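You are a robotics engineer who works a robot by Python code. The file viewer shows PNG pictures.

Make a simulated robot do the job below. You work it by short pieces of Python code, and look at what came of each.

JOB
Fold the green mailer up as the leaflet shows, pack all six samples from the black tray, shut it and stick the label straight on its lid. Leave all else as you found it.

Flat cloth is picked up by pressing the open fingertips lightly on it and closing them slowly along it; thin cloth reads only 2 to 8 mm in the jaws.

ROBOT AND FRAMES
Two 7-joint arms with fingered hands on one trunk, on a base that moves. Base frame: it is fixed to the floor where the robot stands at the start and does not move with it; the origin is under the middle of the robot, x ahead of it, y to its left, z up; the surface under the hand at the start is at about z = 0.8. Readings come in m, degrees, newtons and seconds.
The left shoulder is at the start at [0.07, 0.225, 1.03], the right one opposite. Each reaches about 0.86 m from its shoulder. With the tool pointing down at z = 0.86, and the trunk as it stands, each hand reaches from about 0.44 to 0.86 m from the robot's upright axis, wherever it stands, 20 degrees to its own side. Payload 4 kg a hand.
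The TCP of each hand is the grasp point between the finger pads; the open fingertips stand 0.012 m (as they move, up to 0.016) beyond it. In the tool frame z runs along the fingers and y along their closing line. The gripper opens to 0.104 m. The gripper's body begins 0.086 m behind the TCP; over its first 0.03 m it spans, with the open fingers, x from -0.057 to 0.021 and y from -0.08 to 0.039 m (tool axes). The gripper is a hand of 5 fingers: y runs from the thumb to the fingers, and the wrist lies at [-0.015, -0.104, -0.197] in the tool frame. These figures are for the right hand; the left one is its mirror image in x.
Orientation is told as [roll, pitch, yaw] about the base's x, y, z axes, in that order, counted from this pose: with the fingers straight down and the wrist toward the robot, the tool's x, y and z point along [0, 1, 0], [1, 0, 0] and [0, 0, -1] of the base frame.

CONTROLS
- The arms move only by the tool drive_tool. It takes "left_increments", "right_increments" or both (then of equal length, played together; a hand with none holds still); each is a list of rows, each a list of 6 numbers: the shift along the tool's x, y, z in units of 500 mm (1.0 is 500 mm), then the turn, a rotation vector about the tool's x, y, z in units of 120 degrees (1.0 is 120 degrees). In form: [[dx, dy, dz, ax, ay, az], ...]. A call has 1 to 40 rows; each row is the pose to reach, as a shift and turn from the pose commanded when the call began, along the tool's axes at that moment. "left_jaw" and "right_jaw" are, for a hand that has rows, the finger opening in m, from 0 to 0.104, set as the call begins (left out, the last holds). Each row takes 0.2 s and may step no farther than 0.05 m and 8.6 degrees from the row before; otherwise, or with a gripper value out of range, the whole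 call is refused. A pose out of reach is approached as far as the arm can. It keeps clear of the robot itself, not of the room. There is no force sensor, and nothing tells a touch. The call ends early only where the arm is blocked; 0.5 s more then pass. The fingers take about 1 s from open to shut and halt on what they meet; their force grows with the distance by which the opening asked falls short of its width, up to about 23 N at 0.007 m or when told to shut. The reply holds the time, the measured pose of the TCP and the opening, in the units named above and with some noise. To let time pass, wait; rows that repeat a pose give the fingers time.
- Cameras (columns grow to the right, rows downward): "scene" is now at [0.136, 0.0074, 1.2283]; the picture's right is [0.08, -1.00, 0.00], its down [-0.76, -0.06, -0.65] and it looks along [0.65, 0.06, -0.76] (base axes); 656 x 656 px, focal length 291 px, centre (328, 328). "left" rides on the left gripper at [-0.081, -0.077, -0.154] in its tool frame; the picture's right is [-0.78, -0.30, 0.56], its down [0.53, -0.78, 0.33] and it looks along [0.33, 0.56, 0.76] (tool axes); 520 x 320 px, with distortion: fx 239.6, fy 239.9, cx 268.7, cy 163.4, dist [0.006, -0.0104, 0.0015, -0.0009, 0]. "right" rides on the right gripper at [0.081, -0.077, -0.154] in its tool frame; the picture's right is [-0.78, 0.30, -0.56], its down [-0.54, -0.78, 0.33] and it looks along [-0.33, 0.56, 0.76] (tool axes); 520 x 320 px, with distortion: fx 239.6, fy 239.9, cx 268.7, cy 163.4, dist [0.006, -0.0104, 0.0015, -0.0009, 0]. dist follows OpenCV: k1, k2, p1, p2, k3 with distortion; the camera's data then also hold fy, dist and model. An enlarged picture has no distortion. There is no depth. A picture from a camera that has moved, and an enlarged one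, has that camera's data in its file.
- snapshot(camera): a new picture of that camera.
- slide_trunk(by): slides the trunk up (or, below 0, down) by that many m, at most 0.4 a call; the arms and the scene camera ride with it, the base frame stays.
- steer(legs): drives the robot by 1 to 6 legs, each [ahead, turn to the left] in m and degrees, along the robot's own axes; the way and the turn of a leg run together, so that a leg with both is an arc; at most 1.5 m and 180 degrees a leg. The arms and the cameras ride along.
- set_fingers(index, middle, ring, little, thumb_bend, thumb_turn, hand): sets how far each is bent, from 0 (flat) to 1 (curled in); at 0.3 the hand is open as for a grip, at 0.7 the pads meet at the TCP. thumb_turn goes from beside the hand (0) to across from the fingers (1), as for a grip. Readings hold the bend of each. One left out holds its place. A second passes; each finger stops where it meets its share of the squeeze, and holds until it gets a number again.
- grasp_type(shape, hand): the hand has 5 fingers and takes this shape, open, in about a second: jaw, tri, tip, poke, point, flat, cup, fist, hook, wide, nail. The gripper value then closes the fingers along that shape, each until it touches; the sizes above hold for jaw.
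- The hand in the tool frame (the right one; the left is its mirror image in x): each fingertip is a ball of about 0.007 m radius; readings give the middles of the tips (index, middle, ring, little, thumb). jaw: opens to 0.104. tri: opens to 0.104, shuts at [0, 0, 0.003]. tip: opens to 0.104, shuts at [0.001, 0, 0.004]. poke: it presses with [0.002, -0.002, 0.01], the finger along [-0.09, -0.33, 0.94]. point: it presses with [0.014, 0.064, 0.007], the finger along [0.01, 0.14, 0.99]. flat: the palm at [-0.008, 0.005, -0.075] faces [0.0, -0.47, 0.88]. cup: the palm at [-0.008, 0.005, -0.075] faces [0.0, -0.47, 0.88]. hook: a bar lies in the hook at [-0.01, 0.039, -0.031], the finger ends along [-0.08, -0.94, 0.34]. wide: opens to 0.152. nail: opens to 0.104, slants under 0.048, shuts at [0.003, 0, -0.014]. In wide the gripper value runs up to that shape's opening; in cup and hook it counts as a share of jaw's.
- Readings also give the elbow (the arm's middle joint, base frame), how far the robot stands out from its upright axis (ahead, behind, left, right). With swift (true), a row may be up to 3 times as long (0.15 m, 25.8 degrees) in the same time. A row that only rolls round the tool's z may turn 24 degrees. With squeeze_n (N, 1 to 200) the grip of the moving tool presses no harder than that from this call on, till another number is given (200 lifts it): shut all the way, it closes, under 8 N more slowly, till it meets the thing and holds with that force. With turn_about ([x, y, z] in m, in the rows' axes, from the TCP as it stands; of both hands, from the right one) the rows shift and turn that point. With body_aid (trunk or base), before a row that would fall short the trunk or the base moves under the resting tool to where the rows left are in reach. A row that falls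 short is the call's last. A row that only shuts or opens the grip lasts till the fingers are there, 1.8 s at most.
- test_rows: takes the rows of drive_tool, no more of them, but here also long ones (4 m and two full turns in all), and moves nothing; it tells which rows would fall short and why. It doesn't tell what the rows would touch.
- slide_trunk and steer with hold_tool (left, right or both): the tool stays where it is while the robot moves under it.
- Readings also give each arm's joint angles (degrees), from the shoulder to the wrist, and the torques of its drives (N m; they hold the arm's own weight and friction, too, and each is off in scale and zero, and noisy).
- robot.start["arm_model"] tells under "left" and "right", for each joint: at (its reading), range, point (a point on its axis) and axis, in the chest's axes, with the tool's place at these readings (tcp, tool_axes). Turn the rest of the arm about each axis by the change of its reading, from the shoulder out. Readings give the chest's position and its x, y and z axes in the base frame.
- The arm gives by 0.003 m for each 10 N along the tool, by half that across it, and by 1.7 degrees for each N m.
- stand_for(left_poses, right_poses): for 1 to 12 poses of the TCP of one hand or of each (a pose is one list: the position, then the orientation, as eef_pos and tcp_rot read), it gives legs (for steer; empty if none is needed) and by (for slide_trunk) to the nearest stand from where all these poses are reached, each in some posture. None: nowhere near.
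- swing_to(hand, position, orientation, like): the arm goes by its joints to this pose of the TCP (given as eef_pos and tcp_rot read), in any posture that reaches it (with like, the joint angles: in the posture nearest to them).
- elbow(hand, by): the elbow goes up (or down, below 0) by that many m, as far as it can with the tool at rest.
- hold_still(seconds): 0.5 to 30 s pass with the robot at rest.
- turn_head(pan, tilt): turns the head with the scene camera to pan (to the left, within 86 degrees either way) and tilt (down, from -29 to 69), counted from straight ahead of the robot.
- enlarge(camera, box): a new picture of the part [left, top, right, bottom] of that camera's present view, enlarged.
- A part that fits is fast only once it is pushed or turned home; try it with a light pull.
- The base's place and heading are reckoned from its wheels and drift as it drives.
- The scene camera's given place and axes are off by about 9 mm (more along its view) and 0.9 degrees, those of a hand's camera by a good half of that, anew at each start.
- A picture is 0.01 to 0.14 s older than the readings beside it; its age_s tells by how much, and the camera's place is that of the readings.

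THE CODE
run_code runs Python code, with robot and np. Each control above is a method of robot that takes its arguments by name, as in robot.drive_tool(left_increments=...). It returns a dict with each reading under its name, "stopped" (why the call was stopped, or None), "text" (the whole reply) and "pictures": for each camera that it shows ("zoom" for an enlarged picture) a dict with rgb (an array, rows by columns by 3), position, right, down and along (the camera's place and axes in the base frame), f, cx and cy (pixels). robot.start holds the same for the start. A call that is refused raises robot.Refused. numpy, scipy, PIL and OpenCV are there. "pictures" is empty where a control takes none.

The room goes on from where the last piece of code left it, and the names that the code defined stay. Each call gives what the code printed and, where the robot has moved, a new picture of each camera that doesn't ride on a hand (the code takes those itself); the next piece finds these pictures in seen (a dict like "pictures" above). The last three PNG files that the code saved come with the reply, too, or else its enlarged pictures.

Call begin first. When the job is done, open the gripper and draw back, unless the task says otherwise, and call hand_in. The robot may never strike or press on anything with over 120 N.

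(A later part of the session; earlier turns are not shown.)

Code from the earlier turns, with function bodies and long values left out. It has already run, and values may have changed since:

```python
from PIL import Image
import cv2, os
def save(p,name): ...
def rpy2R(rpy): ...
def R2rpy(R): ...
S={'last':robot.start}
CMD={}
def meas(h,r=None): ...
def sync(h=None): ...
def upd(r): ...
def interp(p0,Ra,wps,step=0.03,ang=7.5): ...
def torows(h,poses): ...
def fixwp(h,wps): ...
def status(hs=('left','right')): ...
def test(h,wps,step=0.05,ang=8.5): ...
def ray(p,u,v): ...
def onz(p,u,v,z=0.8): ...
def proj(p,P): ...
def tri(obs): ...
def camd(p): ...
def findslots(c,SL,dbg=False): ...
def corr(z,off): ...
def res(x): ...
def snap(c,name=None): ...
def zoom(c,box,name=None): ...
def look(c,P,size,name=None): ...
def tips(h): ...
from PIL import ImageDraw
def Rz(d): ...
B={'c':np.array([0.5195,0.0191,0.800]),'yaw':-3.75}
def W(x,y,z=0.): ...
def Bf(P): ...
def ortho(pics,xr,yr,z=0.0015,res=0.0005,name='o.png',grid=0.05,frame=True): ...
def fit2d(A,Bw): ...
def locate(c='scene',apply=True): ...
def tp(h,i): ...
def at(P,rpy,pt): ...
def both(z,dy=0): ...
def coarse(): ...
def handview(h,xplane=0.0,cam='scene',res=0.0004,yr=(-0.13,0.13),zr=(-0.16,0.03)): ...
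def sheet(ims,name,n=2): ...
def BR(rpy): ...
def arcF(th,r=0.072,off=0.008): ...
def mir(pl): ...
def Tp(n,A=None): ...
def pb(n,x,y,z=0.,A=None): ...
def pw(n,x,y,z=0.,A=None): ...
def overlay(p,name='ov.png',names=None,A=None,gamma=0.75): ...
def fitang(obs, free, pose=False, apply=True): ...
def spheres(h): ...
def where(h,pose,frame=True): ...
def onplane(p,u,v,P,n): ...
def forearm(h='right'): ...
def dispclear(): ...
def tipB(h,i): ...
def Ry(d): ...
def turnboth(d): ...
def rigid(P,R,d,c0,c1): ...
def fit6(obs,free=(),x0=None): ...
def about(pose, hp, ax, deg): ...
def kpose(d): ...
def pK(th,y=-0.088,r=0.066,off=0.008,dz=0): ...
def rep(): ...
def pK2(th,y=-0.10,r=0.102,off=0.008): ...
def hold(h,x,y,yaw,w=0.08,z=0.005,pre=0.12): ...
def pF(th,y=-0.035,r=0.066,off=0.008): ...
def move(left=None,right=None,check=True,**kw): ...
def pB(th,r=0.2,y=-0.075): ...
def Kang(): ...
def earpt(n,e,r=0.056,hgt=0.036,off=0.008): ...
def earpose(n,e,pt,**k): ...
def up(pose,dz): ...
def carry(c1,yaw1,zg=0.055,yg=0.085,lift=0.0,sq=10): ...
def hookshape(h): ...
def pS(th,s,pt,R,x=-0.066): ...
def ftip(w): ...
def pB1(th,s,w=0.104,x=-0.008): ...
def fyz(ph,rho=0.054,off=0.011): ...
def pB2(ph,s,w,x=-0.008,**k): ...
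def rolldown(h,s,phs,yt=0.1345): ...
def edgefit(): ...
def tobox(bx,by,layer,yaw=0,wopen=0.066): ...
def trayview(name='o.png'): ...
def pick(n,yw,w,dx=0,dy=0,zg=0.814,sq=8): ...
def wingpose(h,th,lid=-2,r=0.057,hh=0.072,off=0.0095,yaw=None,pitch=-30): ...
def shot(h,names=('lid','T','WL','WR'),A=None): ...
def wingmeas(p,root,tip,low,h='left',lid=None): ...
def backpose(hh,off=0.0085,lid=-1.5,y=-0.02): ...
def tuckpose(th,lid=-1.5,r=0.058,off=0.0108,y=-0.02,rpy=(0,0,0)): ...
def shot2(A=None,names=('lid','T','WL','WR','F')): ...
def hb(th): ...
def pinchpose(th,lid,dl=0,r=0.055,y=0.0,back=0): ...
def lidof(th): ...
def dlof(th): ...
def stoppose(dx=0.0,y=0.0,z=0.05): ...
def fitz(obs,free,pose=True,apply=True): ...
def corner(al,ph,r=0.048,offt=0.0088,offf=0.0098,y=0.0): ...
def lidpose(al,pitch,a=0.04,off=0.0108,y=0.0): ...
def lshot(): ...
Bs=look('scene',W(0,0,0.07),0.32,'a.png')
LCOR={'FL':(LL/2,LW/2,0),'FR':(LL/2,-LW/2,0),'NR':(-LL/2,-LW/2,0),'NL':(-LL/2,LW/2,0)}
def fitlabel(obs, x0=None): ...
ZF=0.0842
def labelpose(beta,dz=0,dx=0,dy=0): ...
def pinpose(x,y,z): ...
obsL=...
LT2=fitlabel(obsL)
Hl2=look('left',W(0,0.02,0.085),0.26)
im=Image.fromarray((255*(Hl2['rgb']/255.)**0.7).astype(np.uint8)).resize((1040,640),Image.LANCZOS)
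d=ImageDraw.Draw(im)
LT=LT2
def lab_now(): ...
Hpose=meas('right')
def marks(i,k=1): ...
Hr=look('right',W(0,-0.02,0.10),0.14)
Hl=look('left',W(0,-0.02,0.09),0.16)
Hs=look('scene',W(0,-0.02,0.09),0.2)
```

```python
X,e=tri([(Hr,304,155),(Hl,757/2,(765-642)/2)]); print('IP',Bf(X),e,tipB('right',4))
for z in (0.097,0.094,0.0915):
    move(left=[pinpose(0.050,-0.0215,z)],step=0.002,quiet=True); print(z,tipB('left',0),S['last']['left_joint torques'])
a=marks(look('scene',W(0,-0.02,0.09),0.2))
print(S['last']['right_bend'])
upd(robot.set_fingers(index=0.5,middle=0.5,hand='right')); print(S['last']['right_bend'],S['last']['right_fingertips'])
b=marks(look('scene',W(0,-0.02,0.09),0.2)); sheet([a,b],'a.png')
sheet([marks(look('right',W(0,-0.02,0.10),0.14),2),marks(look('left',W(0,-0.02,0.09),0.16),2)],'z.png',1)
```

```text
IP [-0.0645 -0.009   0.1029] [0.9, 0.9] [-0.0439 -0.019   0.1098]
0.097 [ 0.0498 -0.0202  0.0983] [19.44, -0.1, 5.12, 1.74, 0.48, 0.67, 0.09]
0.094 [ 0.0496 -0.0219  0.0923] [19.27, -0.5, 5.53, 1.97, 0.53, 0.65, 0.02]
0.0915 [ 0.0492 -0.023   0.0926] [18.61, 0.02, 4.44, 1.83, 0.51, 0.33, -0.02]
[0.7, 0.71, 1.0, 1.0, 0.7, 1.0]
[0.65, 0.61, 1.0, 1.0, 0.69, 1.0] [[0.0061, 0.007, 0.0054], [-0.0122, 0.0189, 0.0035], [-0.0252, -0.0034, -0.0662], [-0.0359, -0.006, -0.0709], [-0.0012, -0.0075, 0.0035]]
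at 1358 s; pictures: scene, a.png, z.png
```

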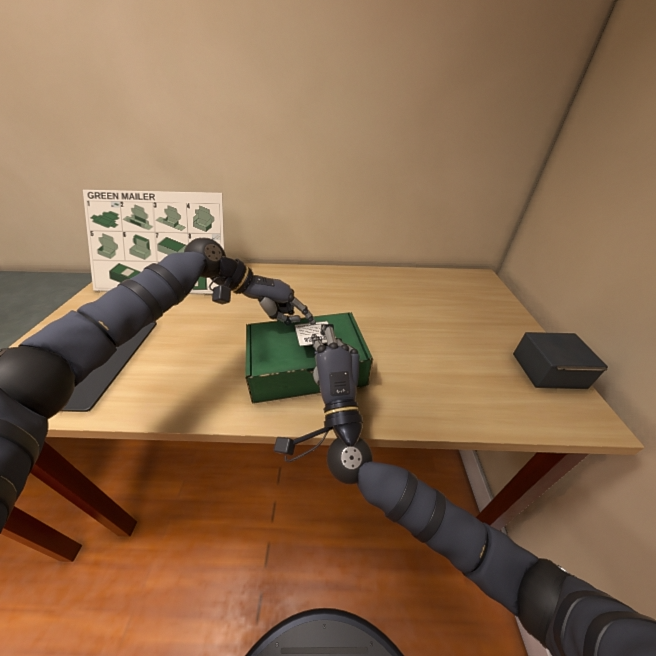

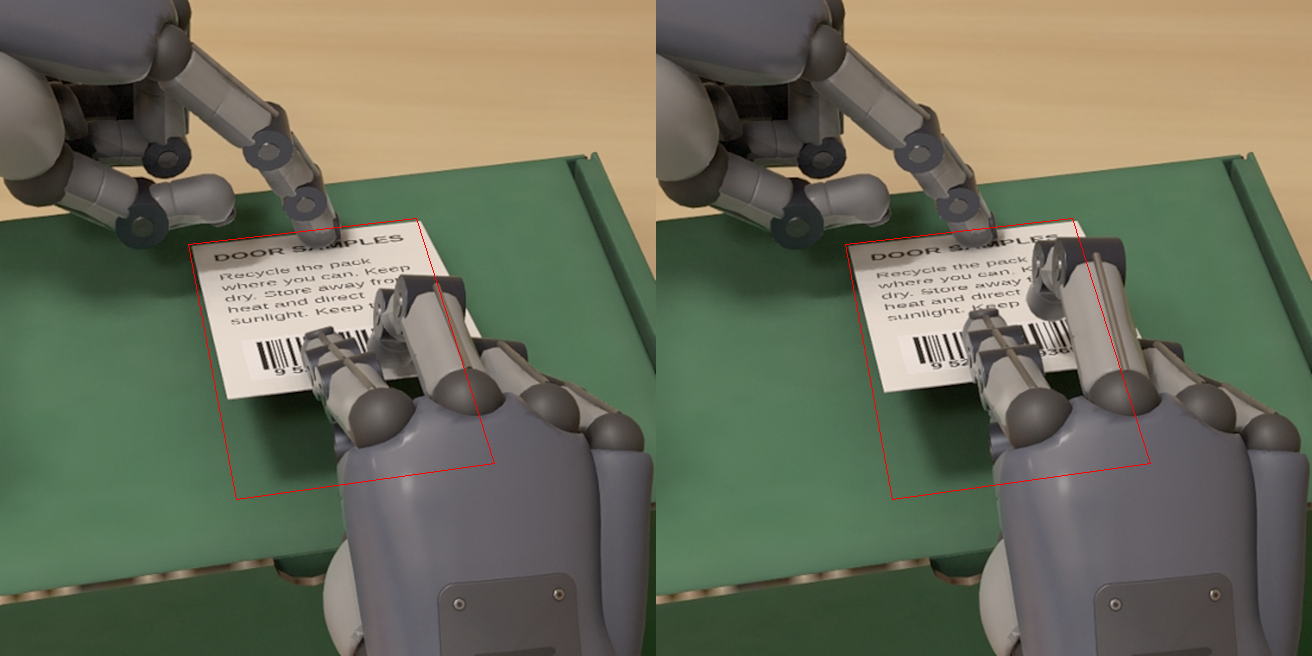

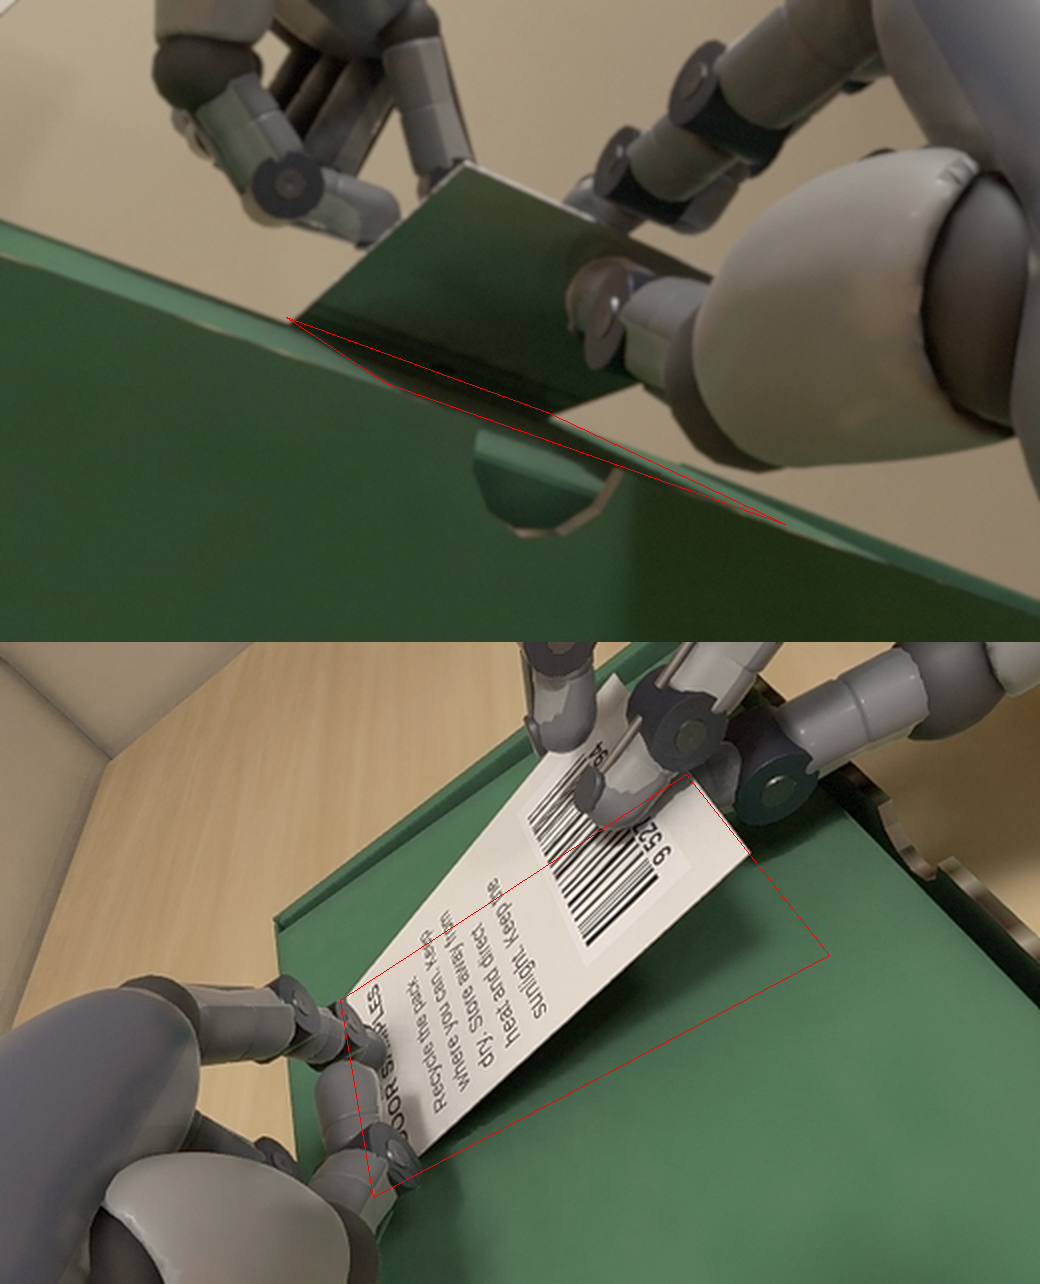

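```python
upd(robot.set_fingers(index=0.5,middle=0.5,hand='right')); print(S['last']['right_bend'])
p0,R0_=CMD['right']; ex=Rz(B['yaw'])@np.array([1.,0,0]); ez=np.array([0,0,1.])
move(left=[pinpose(0.050,-0.0215,z) for z in (0.091,0.0905,0.090,0.0895,0.089)],right=[p0+ex*dx+ez*dz for dx,dz in ((0,-0.002),(-0.0005,-0.004),(-0.001,-0.006),(-0.0015,-0.008),(-0.002,-0.010))],quiet=True)
a=marks(look('scene',W(0,-0.02,0.09),0.2)); l1=marks(look('left',W(0,-0.02,0.09),0.16)); print(tipB('right',4),tipB('left',0))
move(left=[pinpose(0.050,-0.0215,z) for z in (0.089,0.0888,0.0886,0.0884,0.0882,0.088)],right=[p0+ex*dx+ez*dz for dx,dz in ((-0.004,-0.0105),(-0.006,-0.011),(-0.008,-0.011),(-0.010,-0.011),(-0.012,-0.011),(-0.014,-0.011))],quiet=True)
b=marks(look('scene',W(0,-0.02,0.09),0.2)); l2=marks(look('left',W(0,-0.02,0.09),0.16)); print(tipB('right',4),tipB('left',0))
sheet([a,b],'a.png'); sheet([l1,l2],'z.png')
```

```text
[0.56, 0.5, 1.0, 1.0, 0.7, 1.0]
[-0.0445 -0.0193  0.1007] [ 0.0487 -0.023   0.091 ]
[-0.057  -0.0193  0.0994] [ 0.0491 -0.0237  0.0917]
at 1362 s; pictures: scene, a.png, z.png
```

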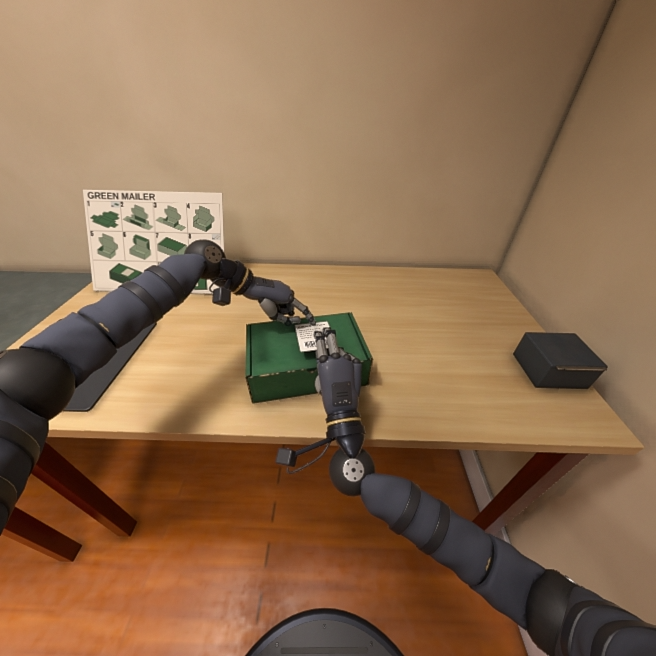

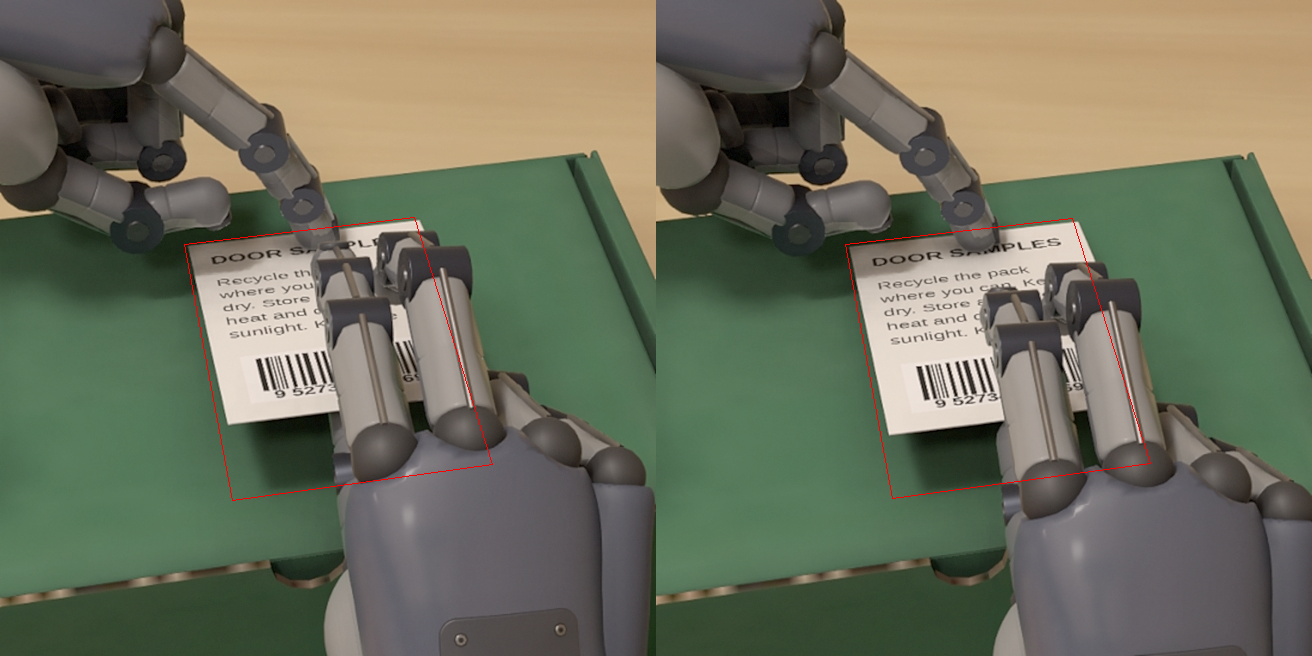

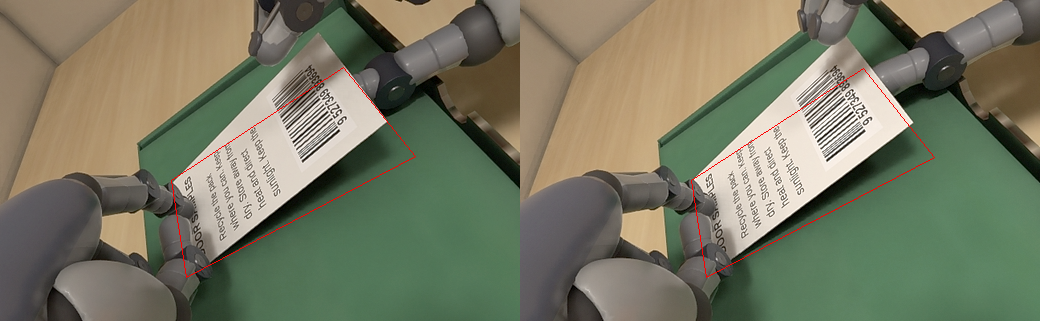

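```python
move(right=[p0+ex*dx+ez*dz for dx,dz in ((-0.016,-0.011),(-0.018,-0.011),(-0.020,-0.0115),(-0.022,-0.012),(-0.024,-0.012),(-0.027,-0.012),(-0.03,-0.011))],quiet=True)
move(right=[p0+ex*(-0.06)+ez*0.01],step=0.01,quiet=True)
a=look('scene',W(0,-0.02,0.085),0.2); l1=look('left',W(0,-0.02,0.085),0.16); print(tipB('right',4),tipB('left',0))
marks(a).save('a.png'); sheet([marks(l1,2),marks(look('right',W(0,-0.02,0.085),0.14),2)],'z.png',1)
```

```text
[-0.1053 -0.0185  0.1185] [ 0.048  -0.0238  0.0907]
at 1365 s; pictures: scene, a.png, z.png
```

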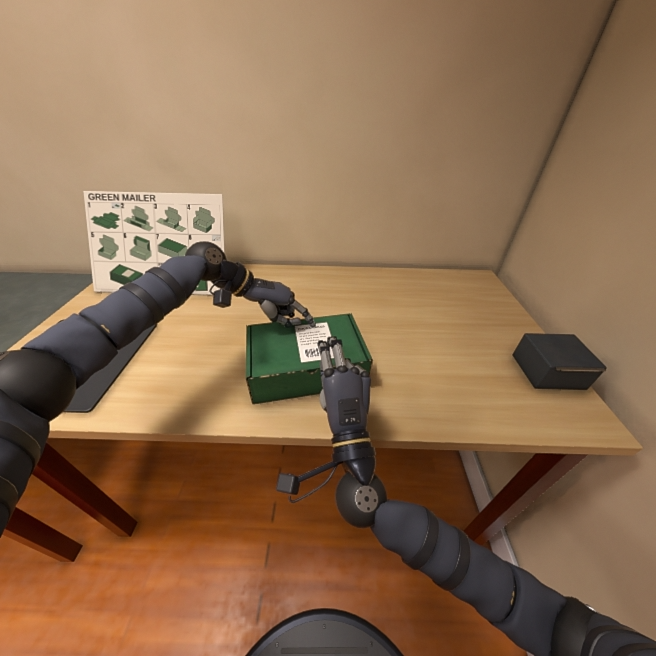

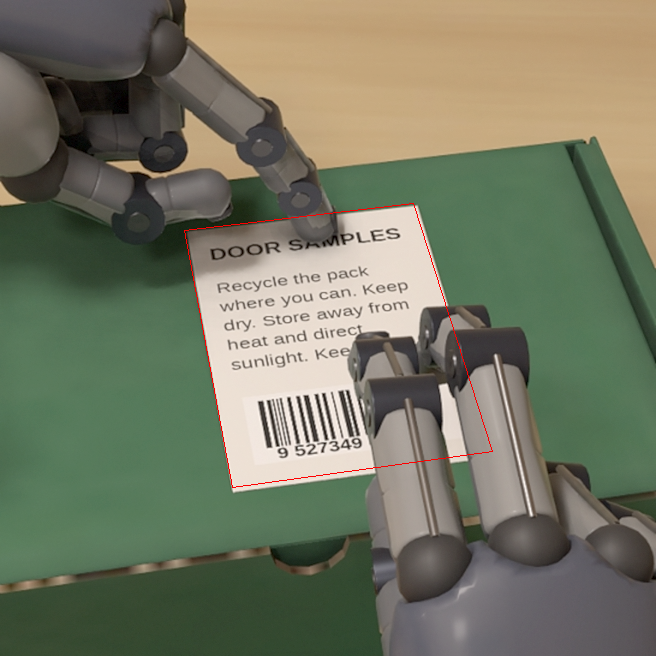

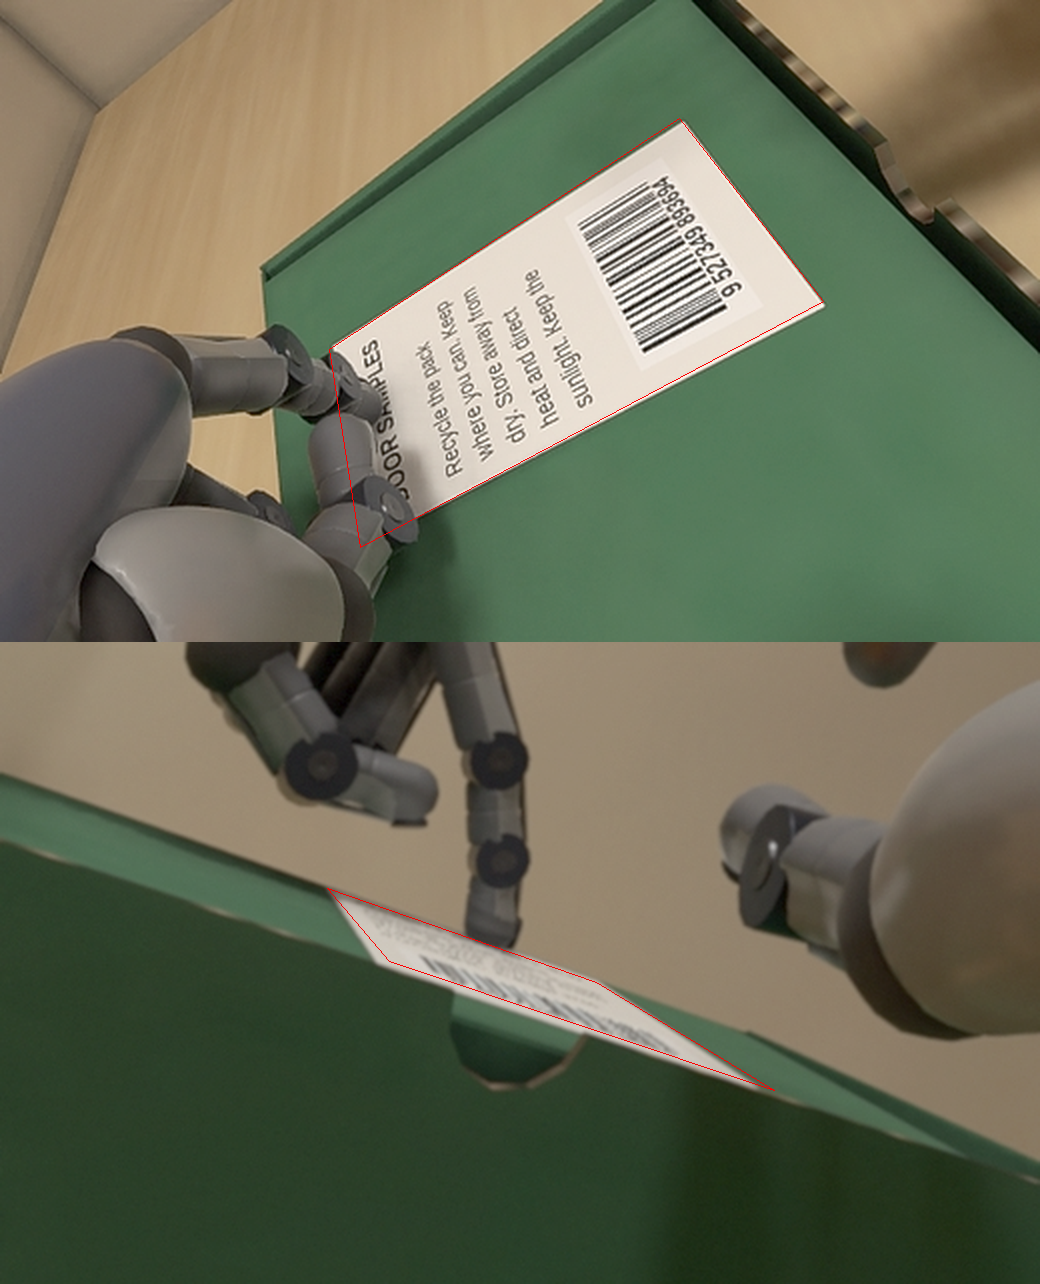

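```python
move(right=[(W(-0.09,-0.05,0.16),BR([0,-50,10])),(W(-0.04,-0.04,0.15),BR([0,0,25]))],quiet=True)
move(right=[CMD['right']]*4,rj=0.02,squeeze_n=200,quiet=True); print(S['last']['right_fingertips'])
def zl(x): return 0.0827-(0.05-x)*0.026
def pressR(x,y,d=0.005):
    R=BR([0,0,25]); z=zl(x)+0.0125
    move(right=[(W(x,y,z+0.012),R)],step=0.015,quiet=True)
    move(right=[W(x,y,z+0.002),W(x,y,z-d)],step=0.003,quiet=True); upd(robot.hold_still(seconds=1.0))
    print((x,y),np.round((meas('right')[0]-CMD['right'][0])*1000,1),[tipB('right',i).round(4).tolist() for i in (0,4)],S['last']['right_joint torques'][:4])
    move(right=[W(x,y,z+0.012)],step=0.006,quiet=True)
pressR(-0.008,-0.02)
pressR(-0.03,-0.02)
move(right=[(W(-0.04,-0.20,0.17),BR([0,0,30]))],quiet=True)
a=look('scene',W(0,-0.02,0.085),0.2); marks(a).save('a.png'); print(S['last']['right_elbow'])
```

```text
[[0.0089, 0.0168, 0.0045], [-0.0091, 0.017, 0.0042], [-0.0247, -0.0074, -0.0565], [-0.0364, -0.0084, -0.0622], [-0.0002, -0.0181, 0.0035]]
(-0.008, -0.02) [-2.3  2.   5.9] [[0.0003, -0.0039, 0.0927], [-0.0213, -0.0222, 0.0922]] [12.87, 1.35, 2.38, 0.7]
(-0.03, -0.02) [-1.6 -0.1  5. ] [[-0.0203, -0.0052, 0.0892], [-0.048, -0.0275, 0.0894]] [11.77, 1.01, 2.11, 1.21]
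[0.2814, -0.271, 1.0138]
at 1382 s; pictures: scene, a.png
```

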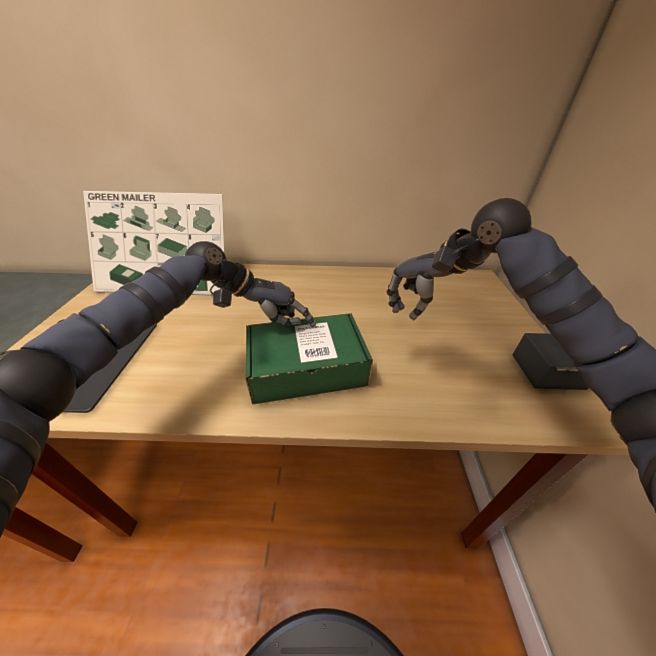

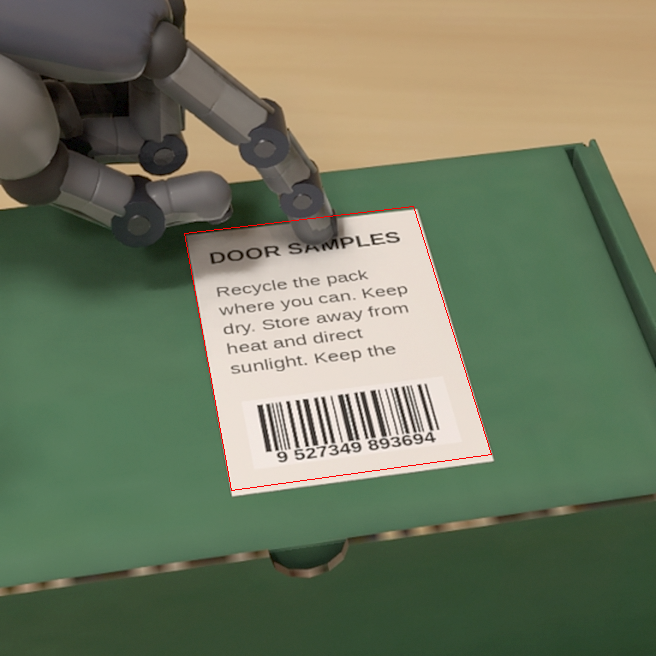

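```python
move(left=[pinpose(0.050,-0.0215,0.105)],step=0.005,quiet=True)
for x,y in [(0.025,0),(0,0),(0,0.027),(0.045,0.027),(0.045,0),(0.045,-0.027),(0,-0.027),(-0.045,-0.027),(-0.045,0),(-0.045,0.027)]:
    z=zl(x)+0.0085; yy=y-0.0195
    move(left=[pinpose(x,yy,z+0.012)],step=0.02,quiet=True)
    move(left=[pinpose(x,yy,z+0.001),pinpose(x,yy,z-0.0045)],step=0.004,quiet=True); upd(robot.hold_still(seconds=0.7))
    print((x,y),np.round((meas('left')[0]-CMD['left'][0])*1000,1),tipB('left',0).round(4),S['last']['left_joint torques'][:4])
    move(left=[pinpose(x,yy,z+0.012)],step=0.008,quiet=True)
move(left=[pinpose(0.0,0.10,0.15)],quiet=True)
a=look('scene',W(0,-0.02,0.085),0.2); marks(a).save('a.png'); marks(look('left',W(0,-0.02,0.085),0.16),2).save('l.png')
```

```text
(0.025, 0) [-0.7 -0.6  2. ] [ 0.0247 -0.0212  0.0895] [18.01, 0.57, 3.99, 1.9]
(0, 0) [-0.6 -1.   0.5] [-0.0018 -0.0227  0.0875] [16.65, 1.26, 4.36, 1.39]
(0, 0.027) [-0.6  1.1  0.9] [-0.0009  0.0064  0.0869] [16.6, 1.03, 4.06, 1.4]
(0.045, 0.027) [-0.6 -0.5  1.7] [0.0445 0.0056 0.0891] [16.57, 0.03, 3.62, 1.68]
(0.045, 0) [-1.1 -0.2  2. ] [ 0.0434 -0.0205  0.0894] [18.14, 0.51, 3.82, 2.08]
(0.045, -0.027) [-1.3  1.8  2. ] [ 0.0442 -0.0464  0.0901] [17.8, -0.24, 3.37, 2.07]
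(0, -0.027) [-1.2  0.1  2.1] [-0.0012 -0.0486  0.0886] [17.07, -0.53, 4.47, 1.44]
(-0.045, -0.027) [-0.3  0.8  0.5] [-0.0459 -0.0475  0.0872] [16.41, 0.66, 4.5, 1.64]
(-0.045, 0) [-0.6 -0.9  1.7] [-0.0462 -0.0218  0.0869] [15.72, 0.94, 4.06, 1.89]
(-0.045, 0.027) [-0.1  0.4  0.3] [-0.0457  0.0053  0.0865] [15.89, 0.38, 5.11, 1.42]
at 1423 s; pictures: scene, a.png, l.png
```

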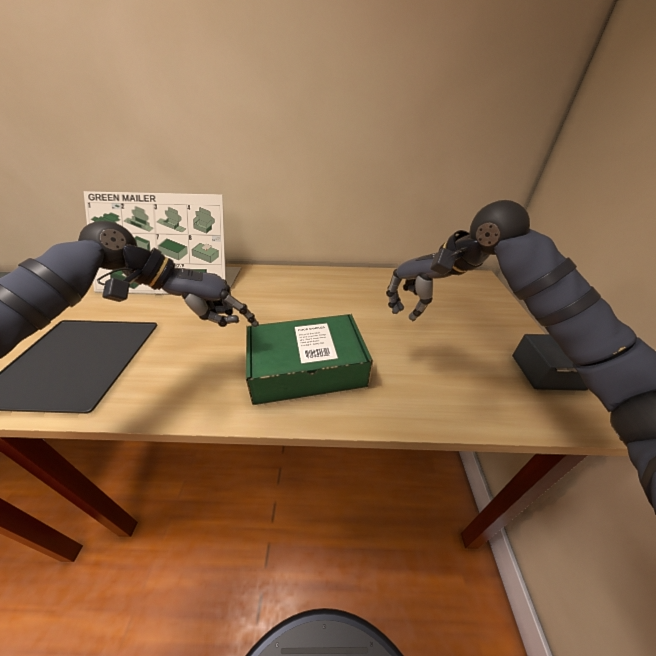

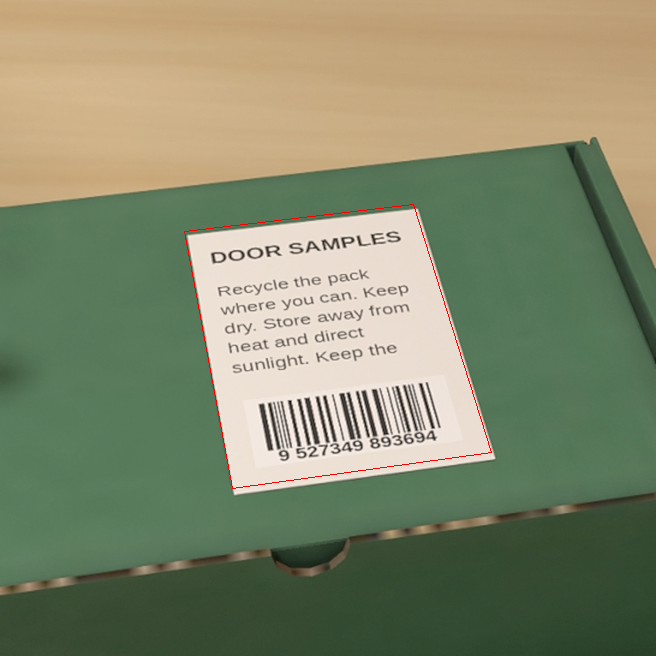

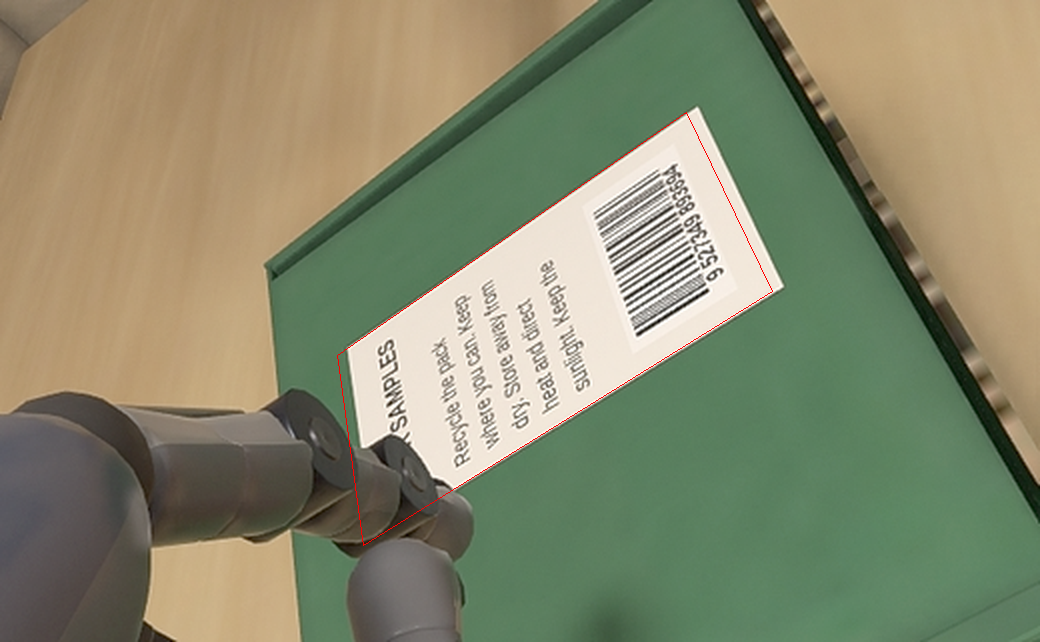

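```python
def labelmeas(name=None):
    p=look('scene',W(0,0,0.08),0.31)
    im=ortho([p],(-0.10,0.10),(-0.145,0.145),z=0.0815,res=0.00025,name=name)
    g=im.astype(int); m=((g[...,0]>130)&(g[...,2]>0.75*g[...,0])&(g[...,0]>=g[...,1])).astype(np.uint8)
    m[:90]=0; m[-90:]=0; m[:,:440]=0; m[:,880:]=0
    m=cv2.morphologyEx(m,cv2.MORPH_CLOSE,np.ones((25,25),np.uint8))
    cs,_=cv2.findContours(m,cv2.RETR_EXTERNAL,cv2.CHAIN_APPROX_NONE); c=max(cs,key=cv2.contourArea); (u,v),(w,h),a=cv2.minAreaRect(c)
    print('label centre',round(0.10-v*0.00025,4),round(0.145-u*0.00025,4),'size',round(w*0.00025,4),round(h*0.00025,4),'angle',round(a,2)); return im
move(left=[pinpose(0.0,0.20,0.17)],quiet=True)
o0=labelmeas('o0.png')
move(left=[pinpose(0.0,0.07,0.12),pinpose(0.0,0.07,0.095)],step=0.02,quiet=True); move(left=[pinpose(0.0,0.07,0.082)],step=0.004,quiet=True)
upd(robot.grasp_type(shape='jaw',hand='right')); upd(robot.set_fingers(thumb_bend=0.0,thumb_turn=0.0,hand='right')); upd(robot.set_fingers(thumb_bend=0.0,thumb_turn=0.0,hand='right'))
print(S['last']['right_fingertips'])
def rub(x,z): return at(W(x,-0.022,z),BR([0,-40,0]),tp('right',1))
print(test('right',[rub(-0.005,0.14),rub(-0.005,0.087)])[:400]); print(where('right',rub(-0.005,0.087)))
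```

```text
label centre -0.0008 -0.0209 size 0.0767 0.1183 angle 0.33
[[0.0061, 0.0587, 0.003], [-0.0107, 0.059, 0.0039], [-0.0277, 0.0592, 0.0], [-0.0415, 0.0545, -0.017], [0.0913, -0.0643, -0.0528]]
every row is in reach
right fingertips at the last pose, as now bent (base frame): [[0.549, 0.181, 0.887], [0.553, 0.165, 0.886], [0.555, 0.148, 0.89], [0.543, 0.131, 0.9], [0.404, 0.237, 0.85]]
{'wrist': array([-0.259, -0.026,  0.136]), 'flange': array([-0.189, -0.026,  0.118]), 'cam': array([-0.211,  0.07 ,  0.121]), 'palm': array([-0.137, -0.026,  0.122]), 'palm2': array([-0.092, -0.026,  0.13 ])}
at 1431 s; pictures: scene, o0.png
```

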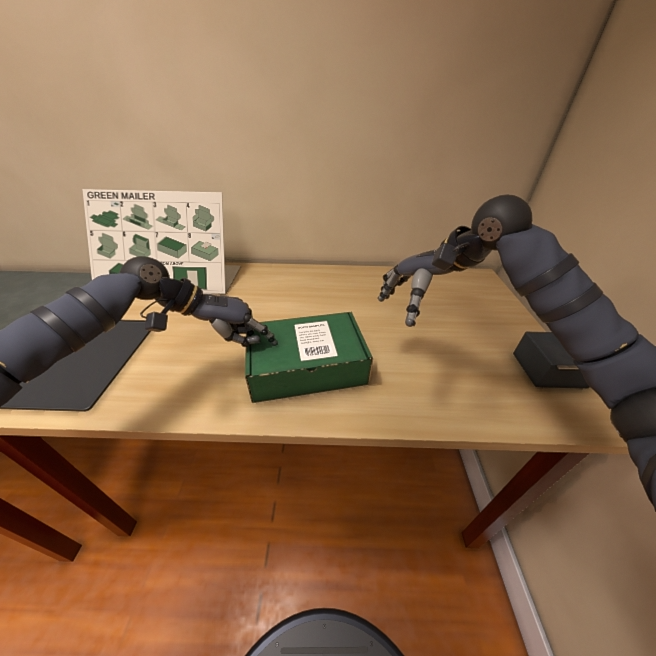

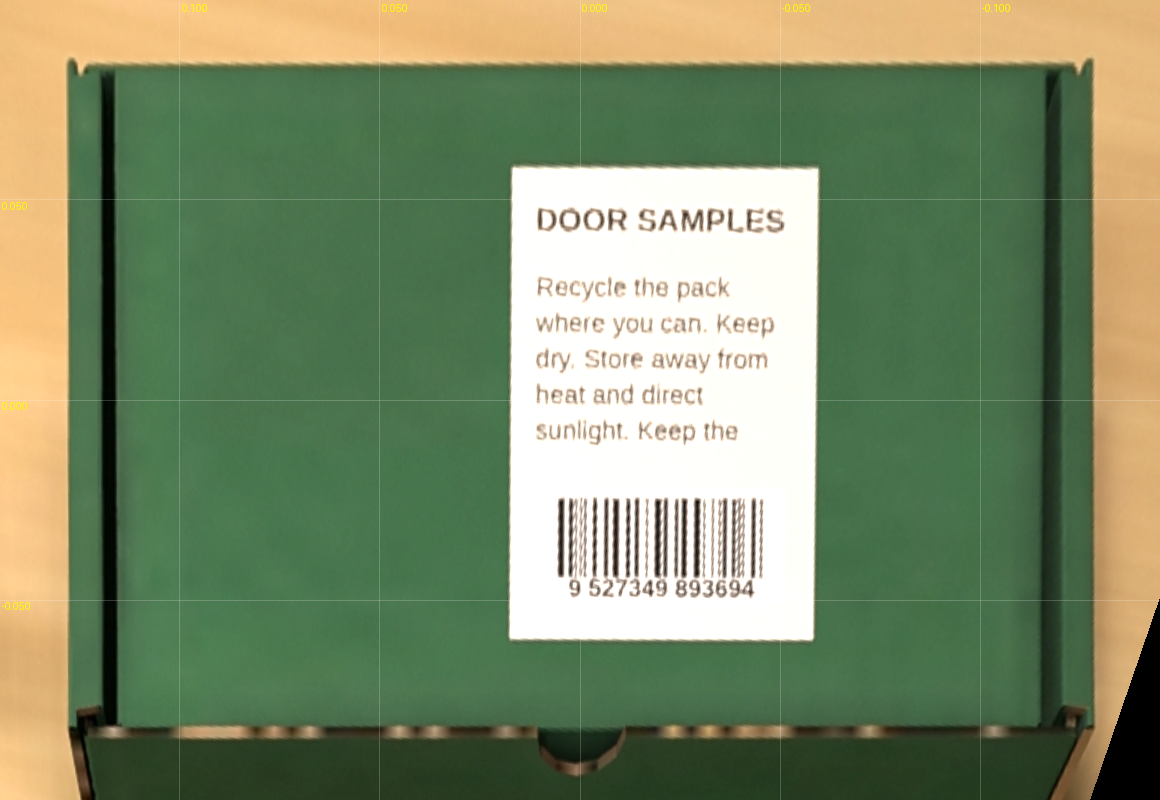

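```python
move(right=[rub(-0.005,0.15)],quiet=True); move(right=[rub(-0.005,0.095)],step=0.015,quiet=True)
move(right=[rub(-0.005,0.084)],step=0.003); print(tipB('right',1),S['last']['right_joint torques'])
move(right=[rub(0.003,0.084)],step=0.001); print(tipB('right',1),S['last']['right_joint torques'])
move(right=[rub(0.003,0.10)],step=0.005,quiet=True); move(right=[rub(0.003,0.15)],quiet=True)
move(right=[(W(-0.04,-0.22,0.18),BR([0,-10,25]))],left=[pinpose(0.0,0.07,0.12),pinpose(0.0,0.20,0.17)],quiet=True)
o1=labelmeas('o1.png')
d=np.abs(o1.astype(int)-o0.astype(int)).sum(2); Image.fromarray(np.clip(d*2,0,255).astype(np.uint8)).save('d.png')
```

```text
right pos [0.5037 0.1653 0.8514] rpy [ -0.2 -40.7  12.3] err mm [-2.5 -0.2  2.3] deg 0.7 w 0.1561 q [37.3, 18.4, -63.6, 113.1, -23.9, -69.6, 63.2]
[-0.0066 -0.0214  0.0889] [9.88, 0.06, 3.13, 2.93, -0.09, 0.3, -0.01]
right pos [0.5104 0.1664 0.8507] rpy [ -0.1 -41.1  12.5] err mm [-2.3 -0.3  3.6] deg 1.1 w 0.1561 q [37.4, 18.2, -63.5, 112.0, -24.3, -68.6, 63.5]
[-0.     -0.0216  0.0885] [10.35, 0.22, 3.63, 1.59, 0.15, 0.01, -0.04]
label centre -0.0008 -0.0206 size 0.0767 0.1185 angle 0.35
at 1442 s; pictures: scene, o1.png, d.png
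```

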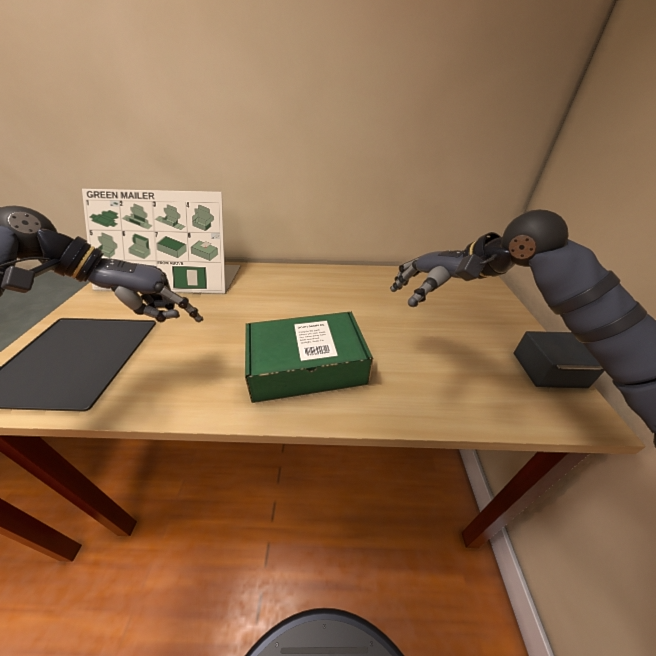

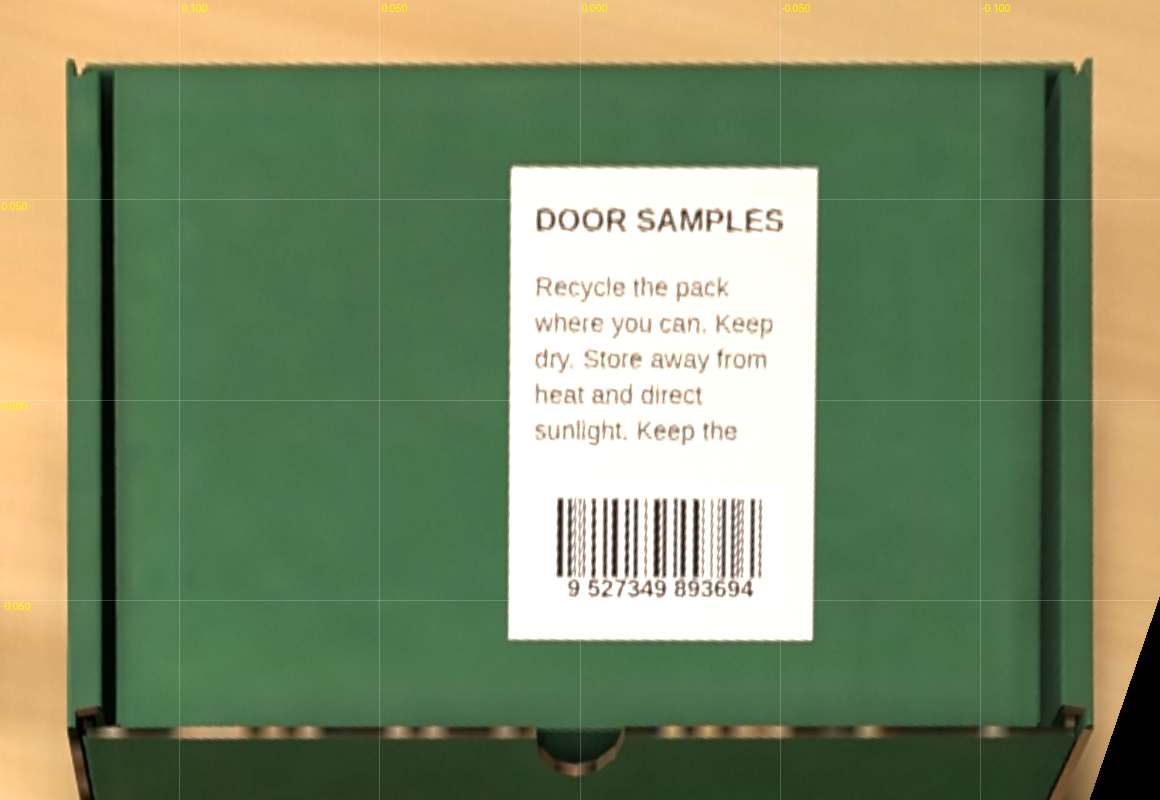

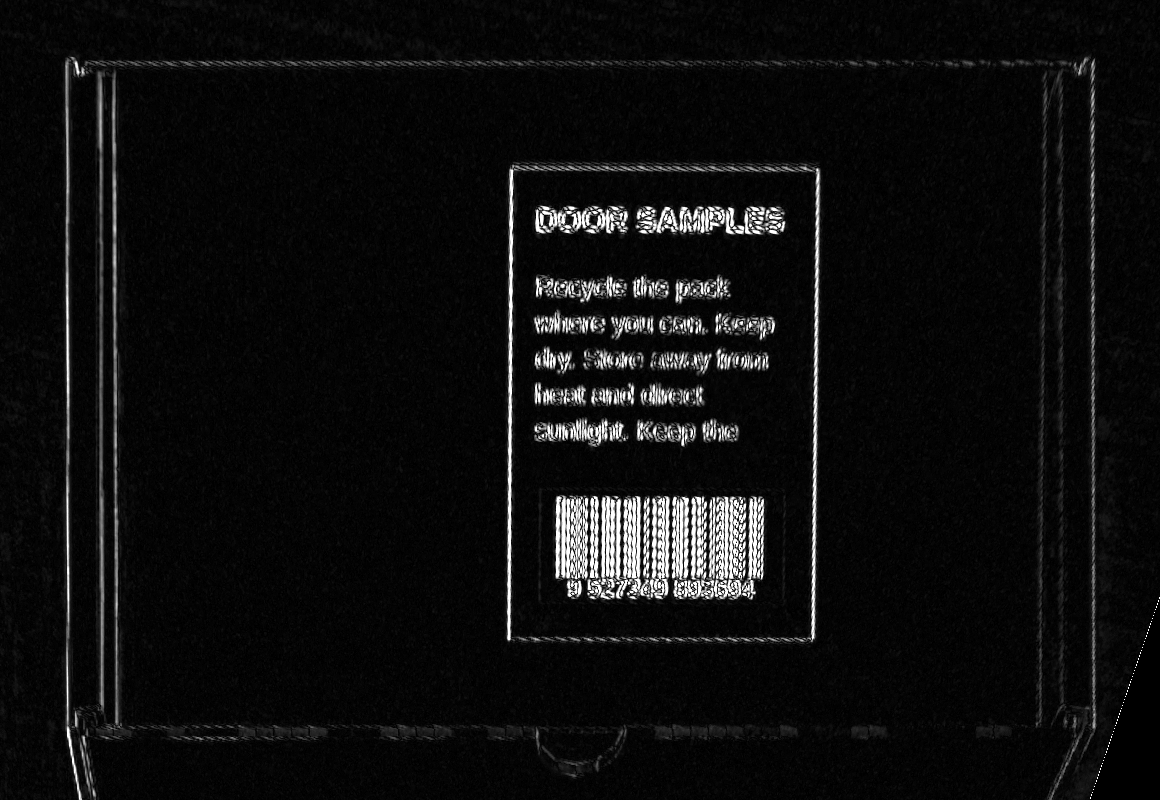

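```python
move(left=[([0.46,0.50,1.02],[0,-10,-45])],right=[([0.46,-0.16,1.02],[0,-10,25])],quiet=True)
upd(robot.grasp_type(shape='jaw',hand='left')); upd(robot.grasp_type(shape='jaw',hand='right'))
move(left=[CMD['left']]*4,right=[CMD['right']]*4,lj=0.104,rj=0.104,squeeze_n=200,quiet=True)
upd(robot.slide_trunk(by=0.10)); sync()
upd(robot.steer(legs=[[-0.12,0]])); sync()
upd(robot.hold_still(seconds=20)); status(); print(S['last']['right_elbow'])
upd(robot.turn_head(pan=0,tilt=42))
a=look('scene',W(0,0,0.05),0.34); b=look('scene',[0.565,0.74,0.81],0.42); c=look('scene',[0.55,-0.39,0.84],0.25)
sheet([Image.fromarray(i['rgb']) for i in (a,b,c)],'z.png',3)
```

```text
left pos [0.3387 0.4992 1.1201] rpy [ -0.2  -9.9 -44.8] err mm [ 2.  -0.5 -1.6] deg 0.1 w 0.0985 q [83.3, 77.4, -62.9, 96.6, 111.8, -68.4, -27.0]
right pos [ 0.3399 -0.1617  1.1191] rpy [ -0.1 -10.   25.5] err mm [ 2.  -0.6 -1.5] deg 0.2 w 0.1036 q [58.1, 70.4, -31.1, 116.0, 80.6, -74.6, 14.8]
[0.0117, -0.3967, 1.1391]
at 1471 s; pictures: scene, z.png
```

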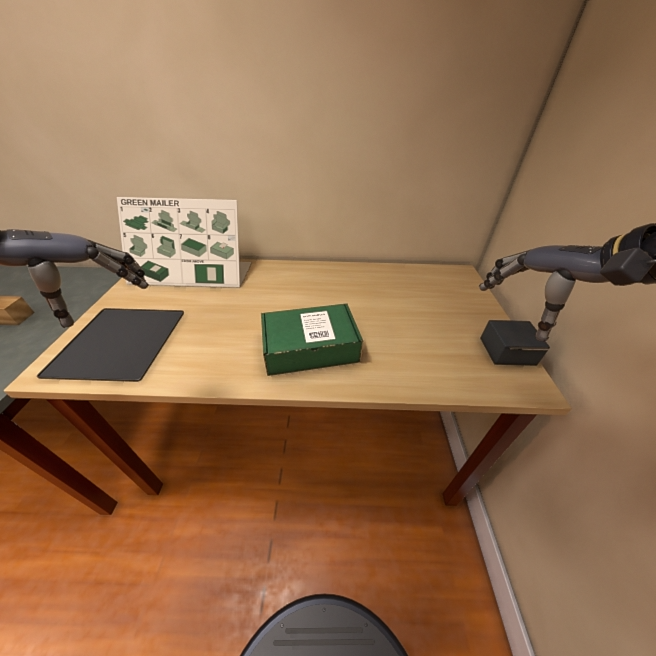

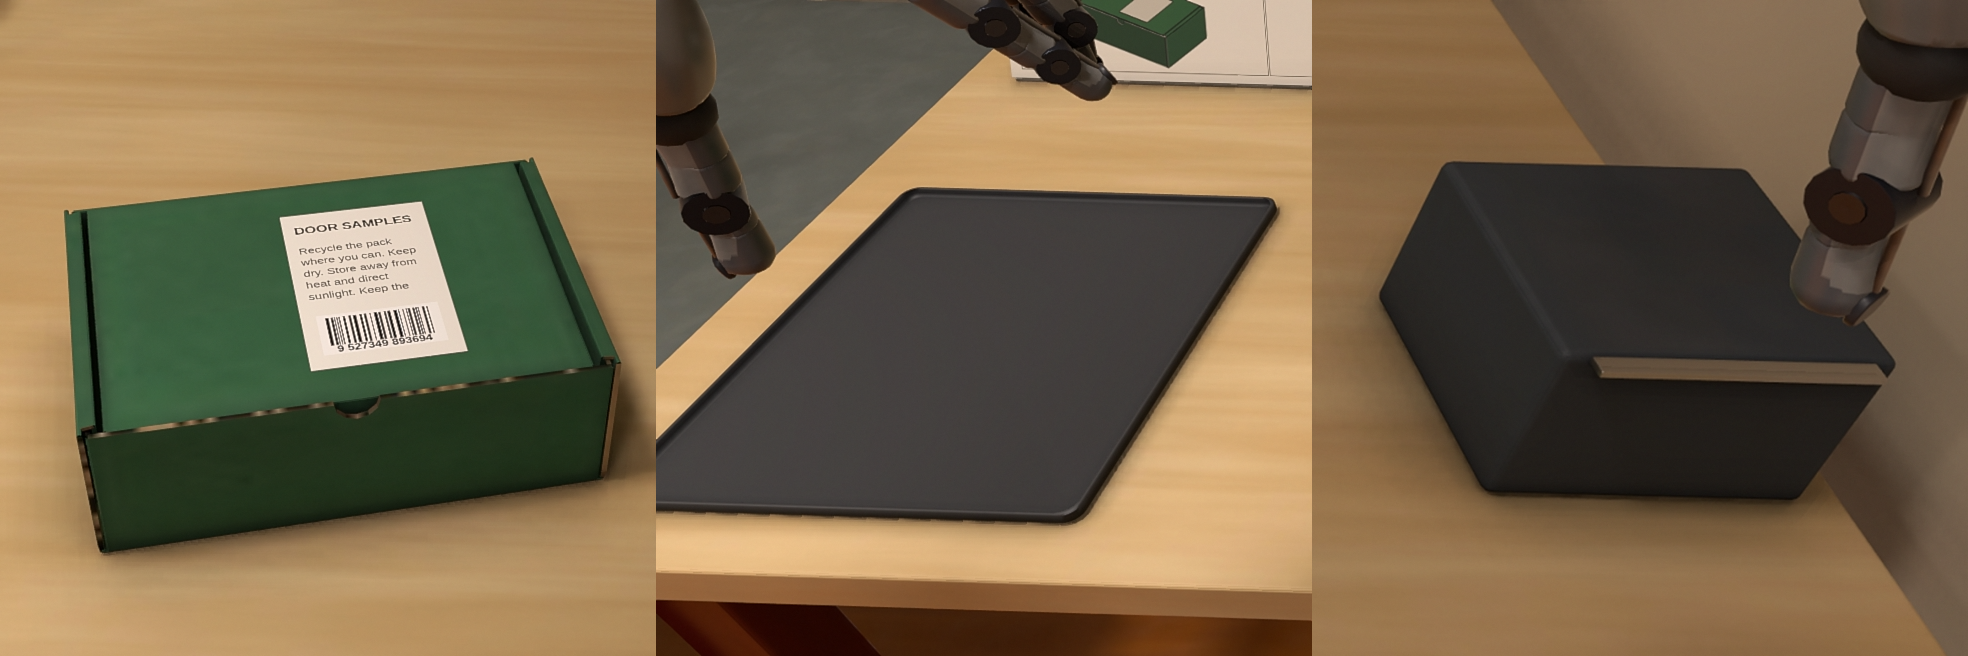

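Request:
hand_in()

```text
Handed in.
```

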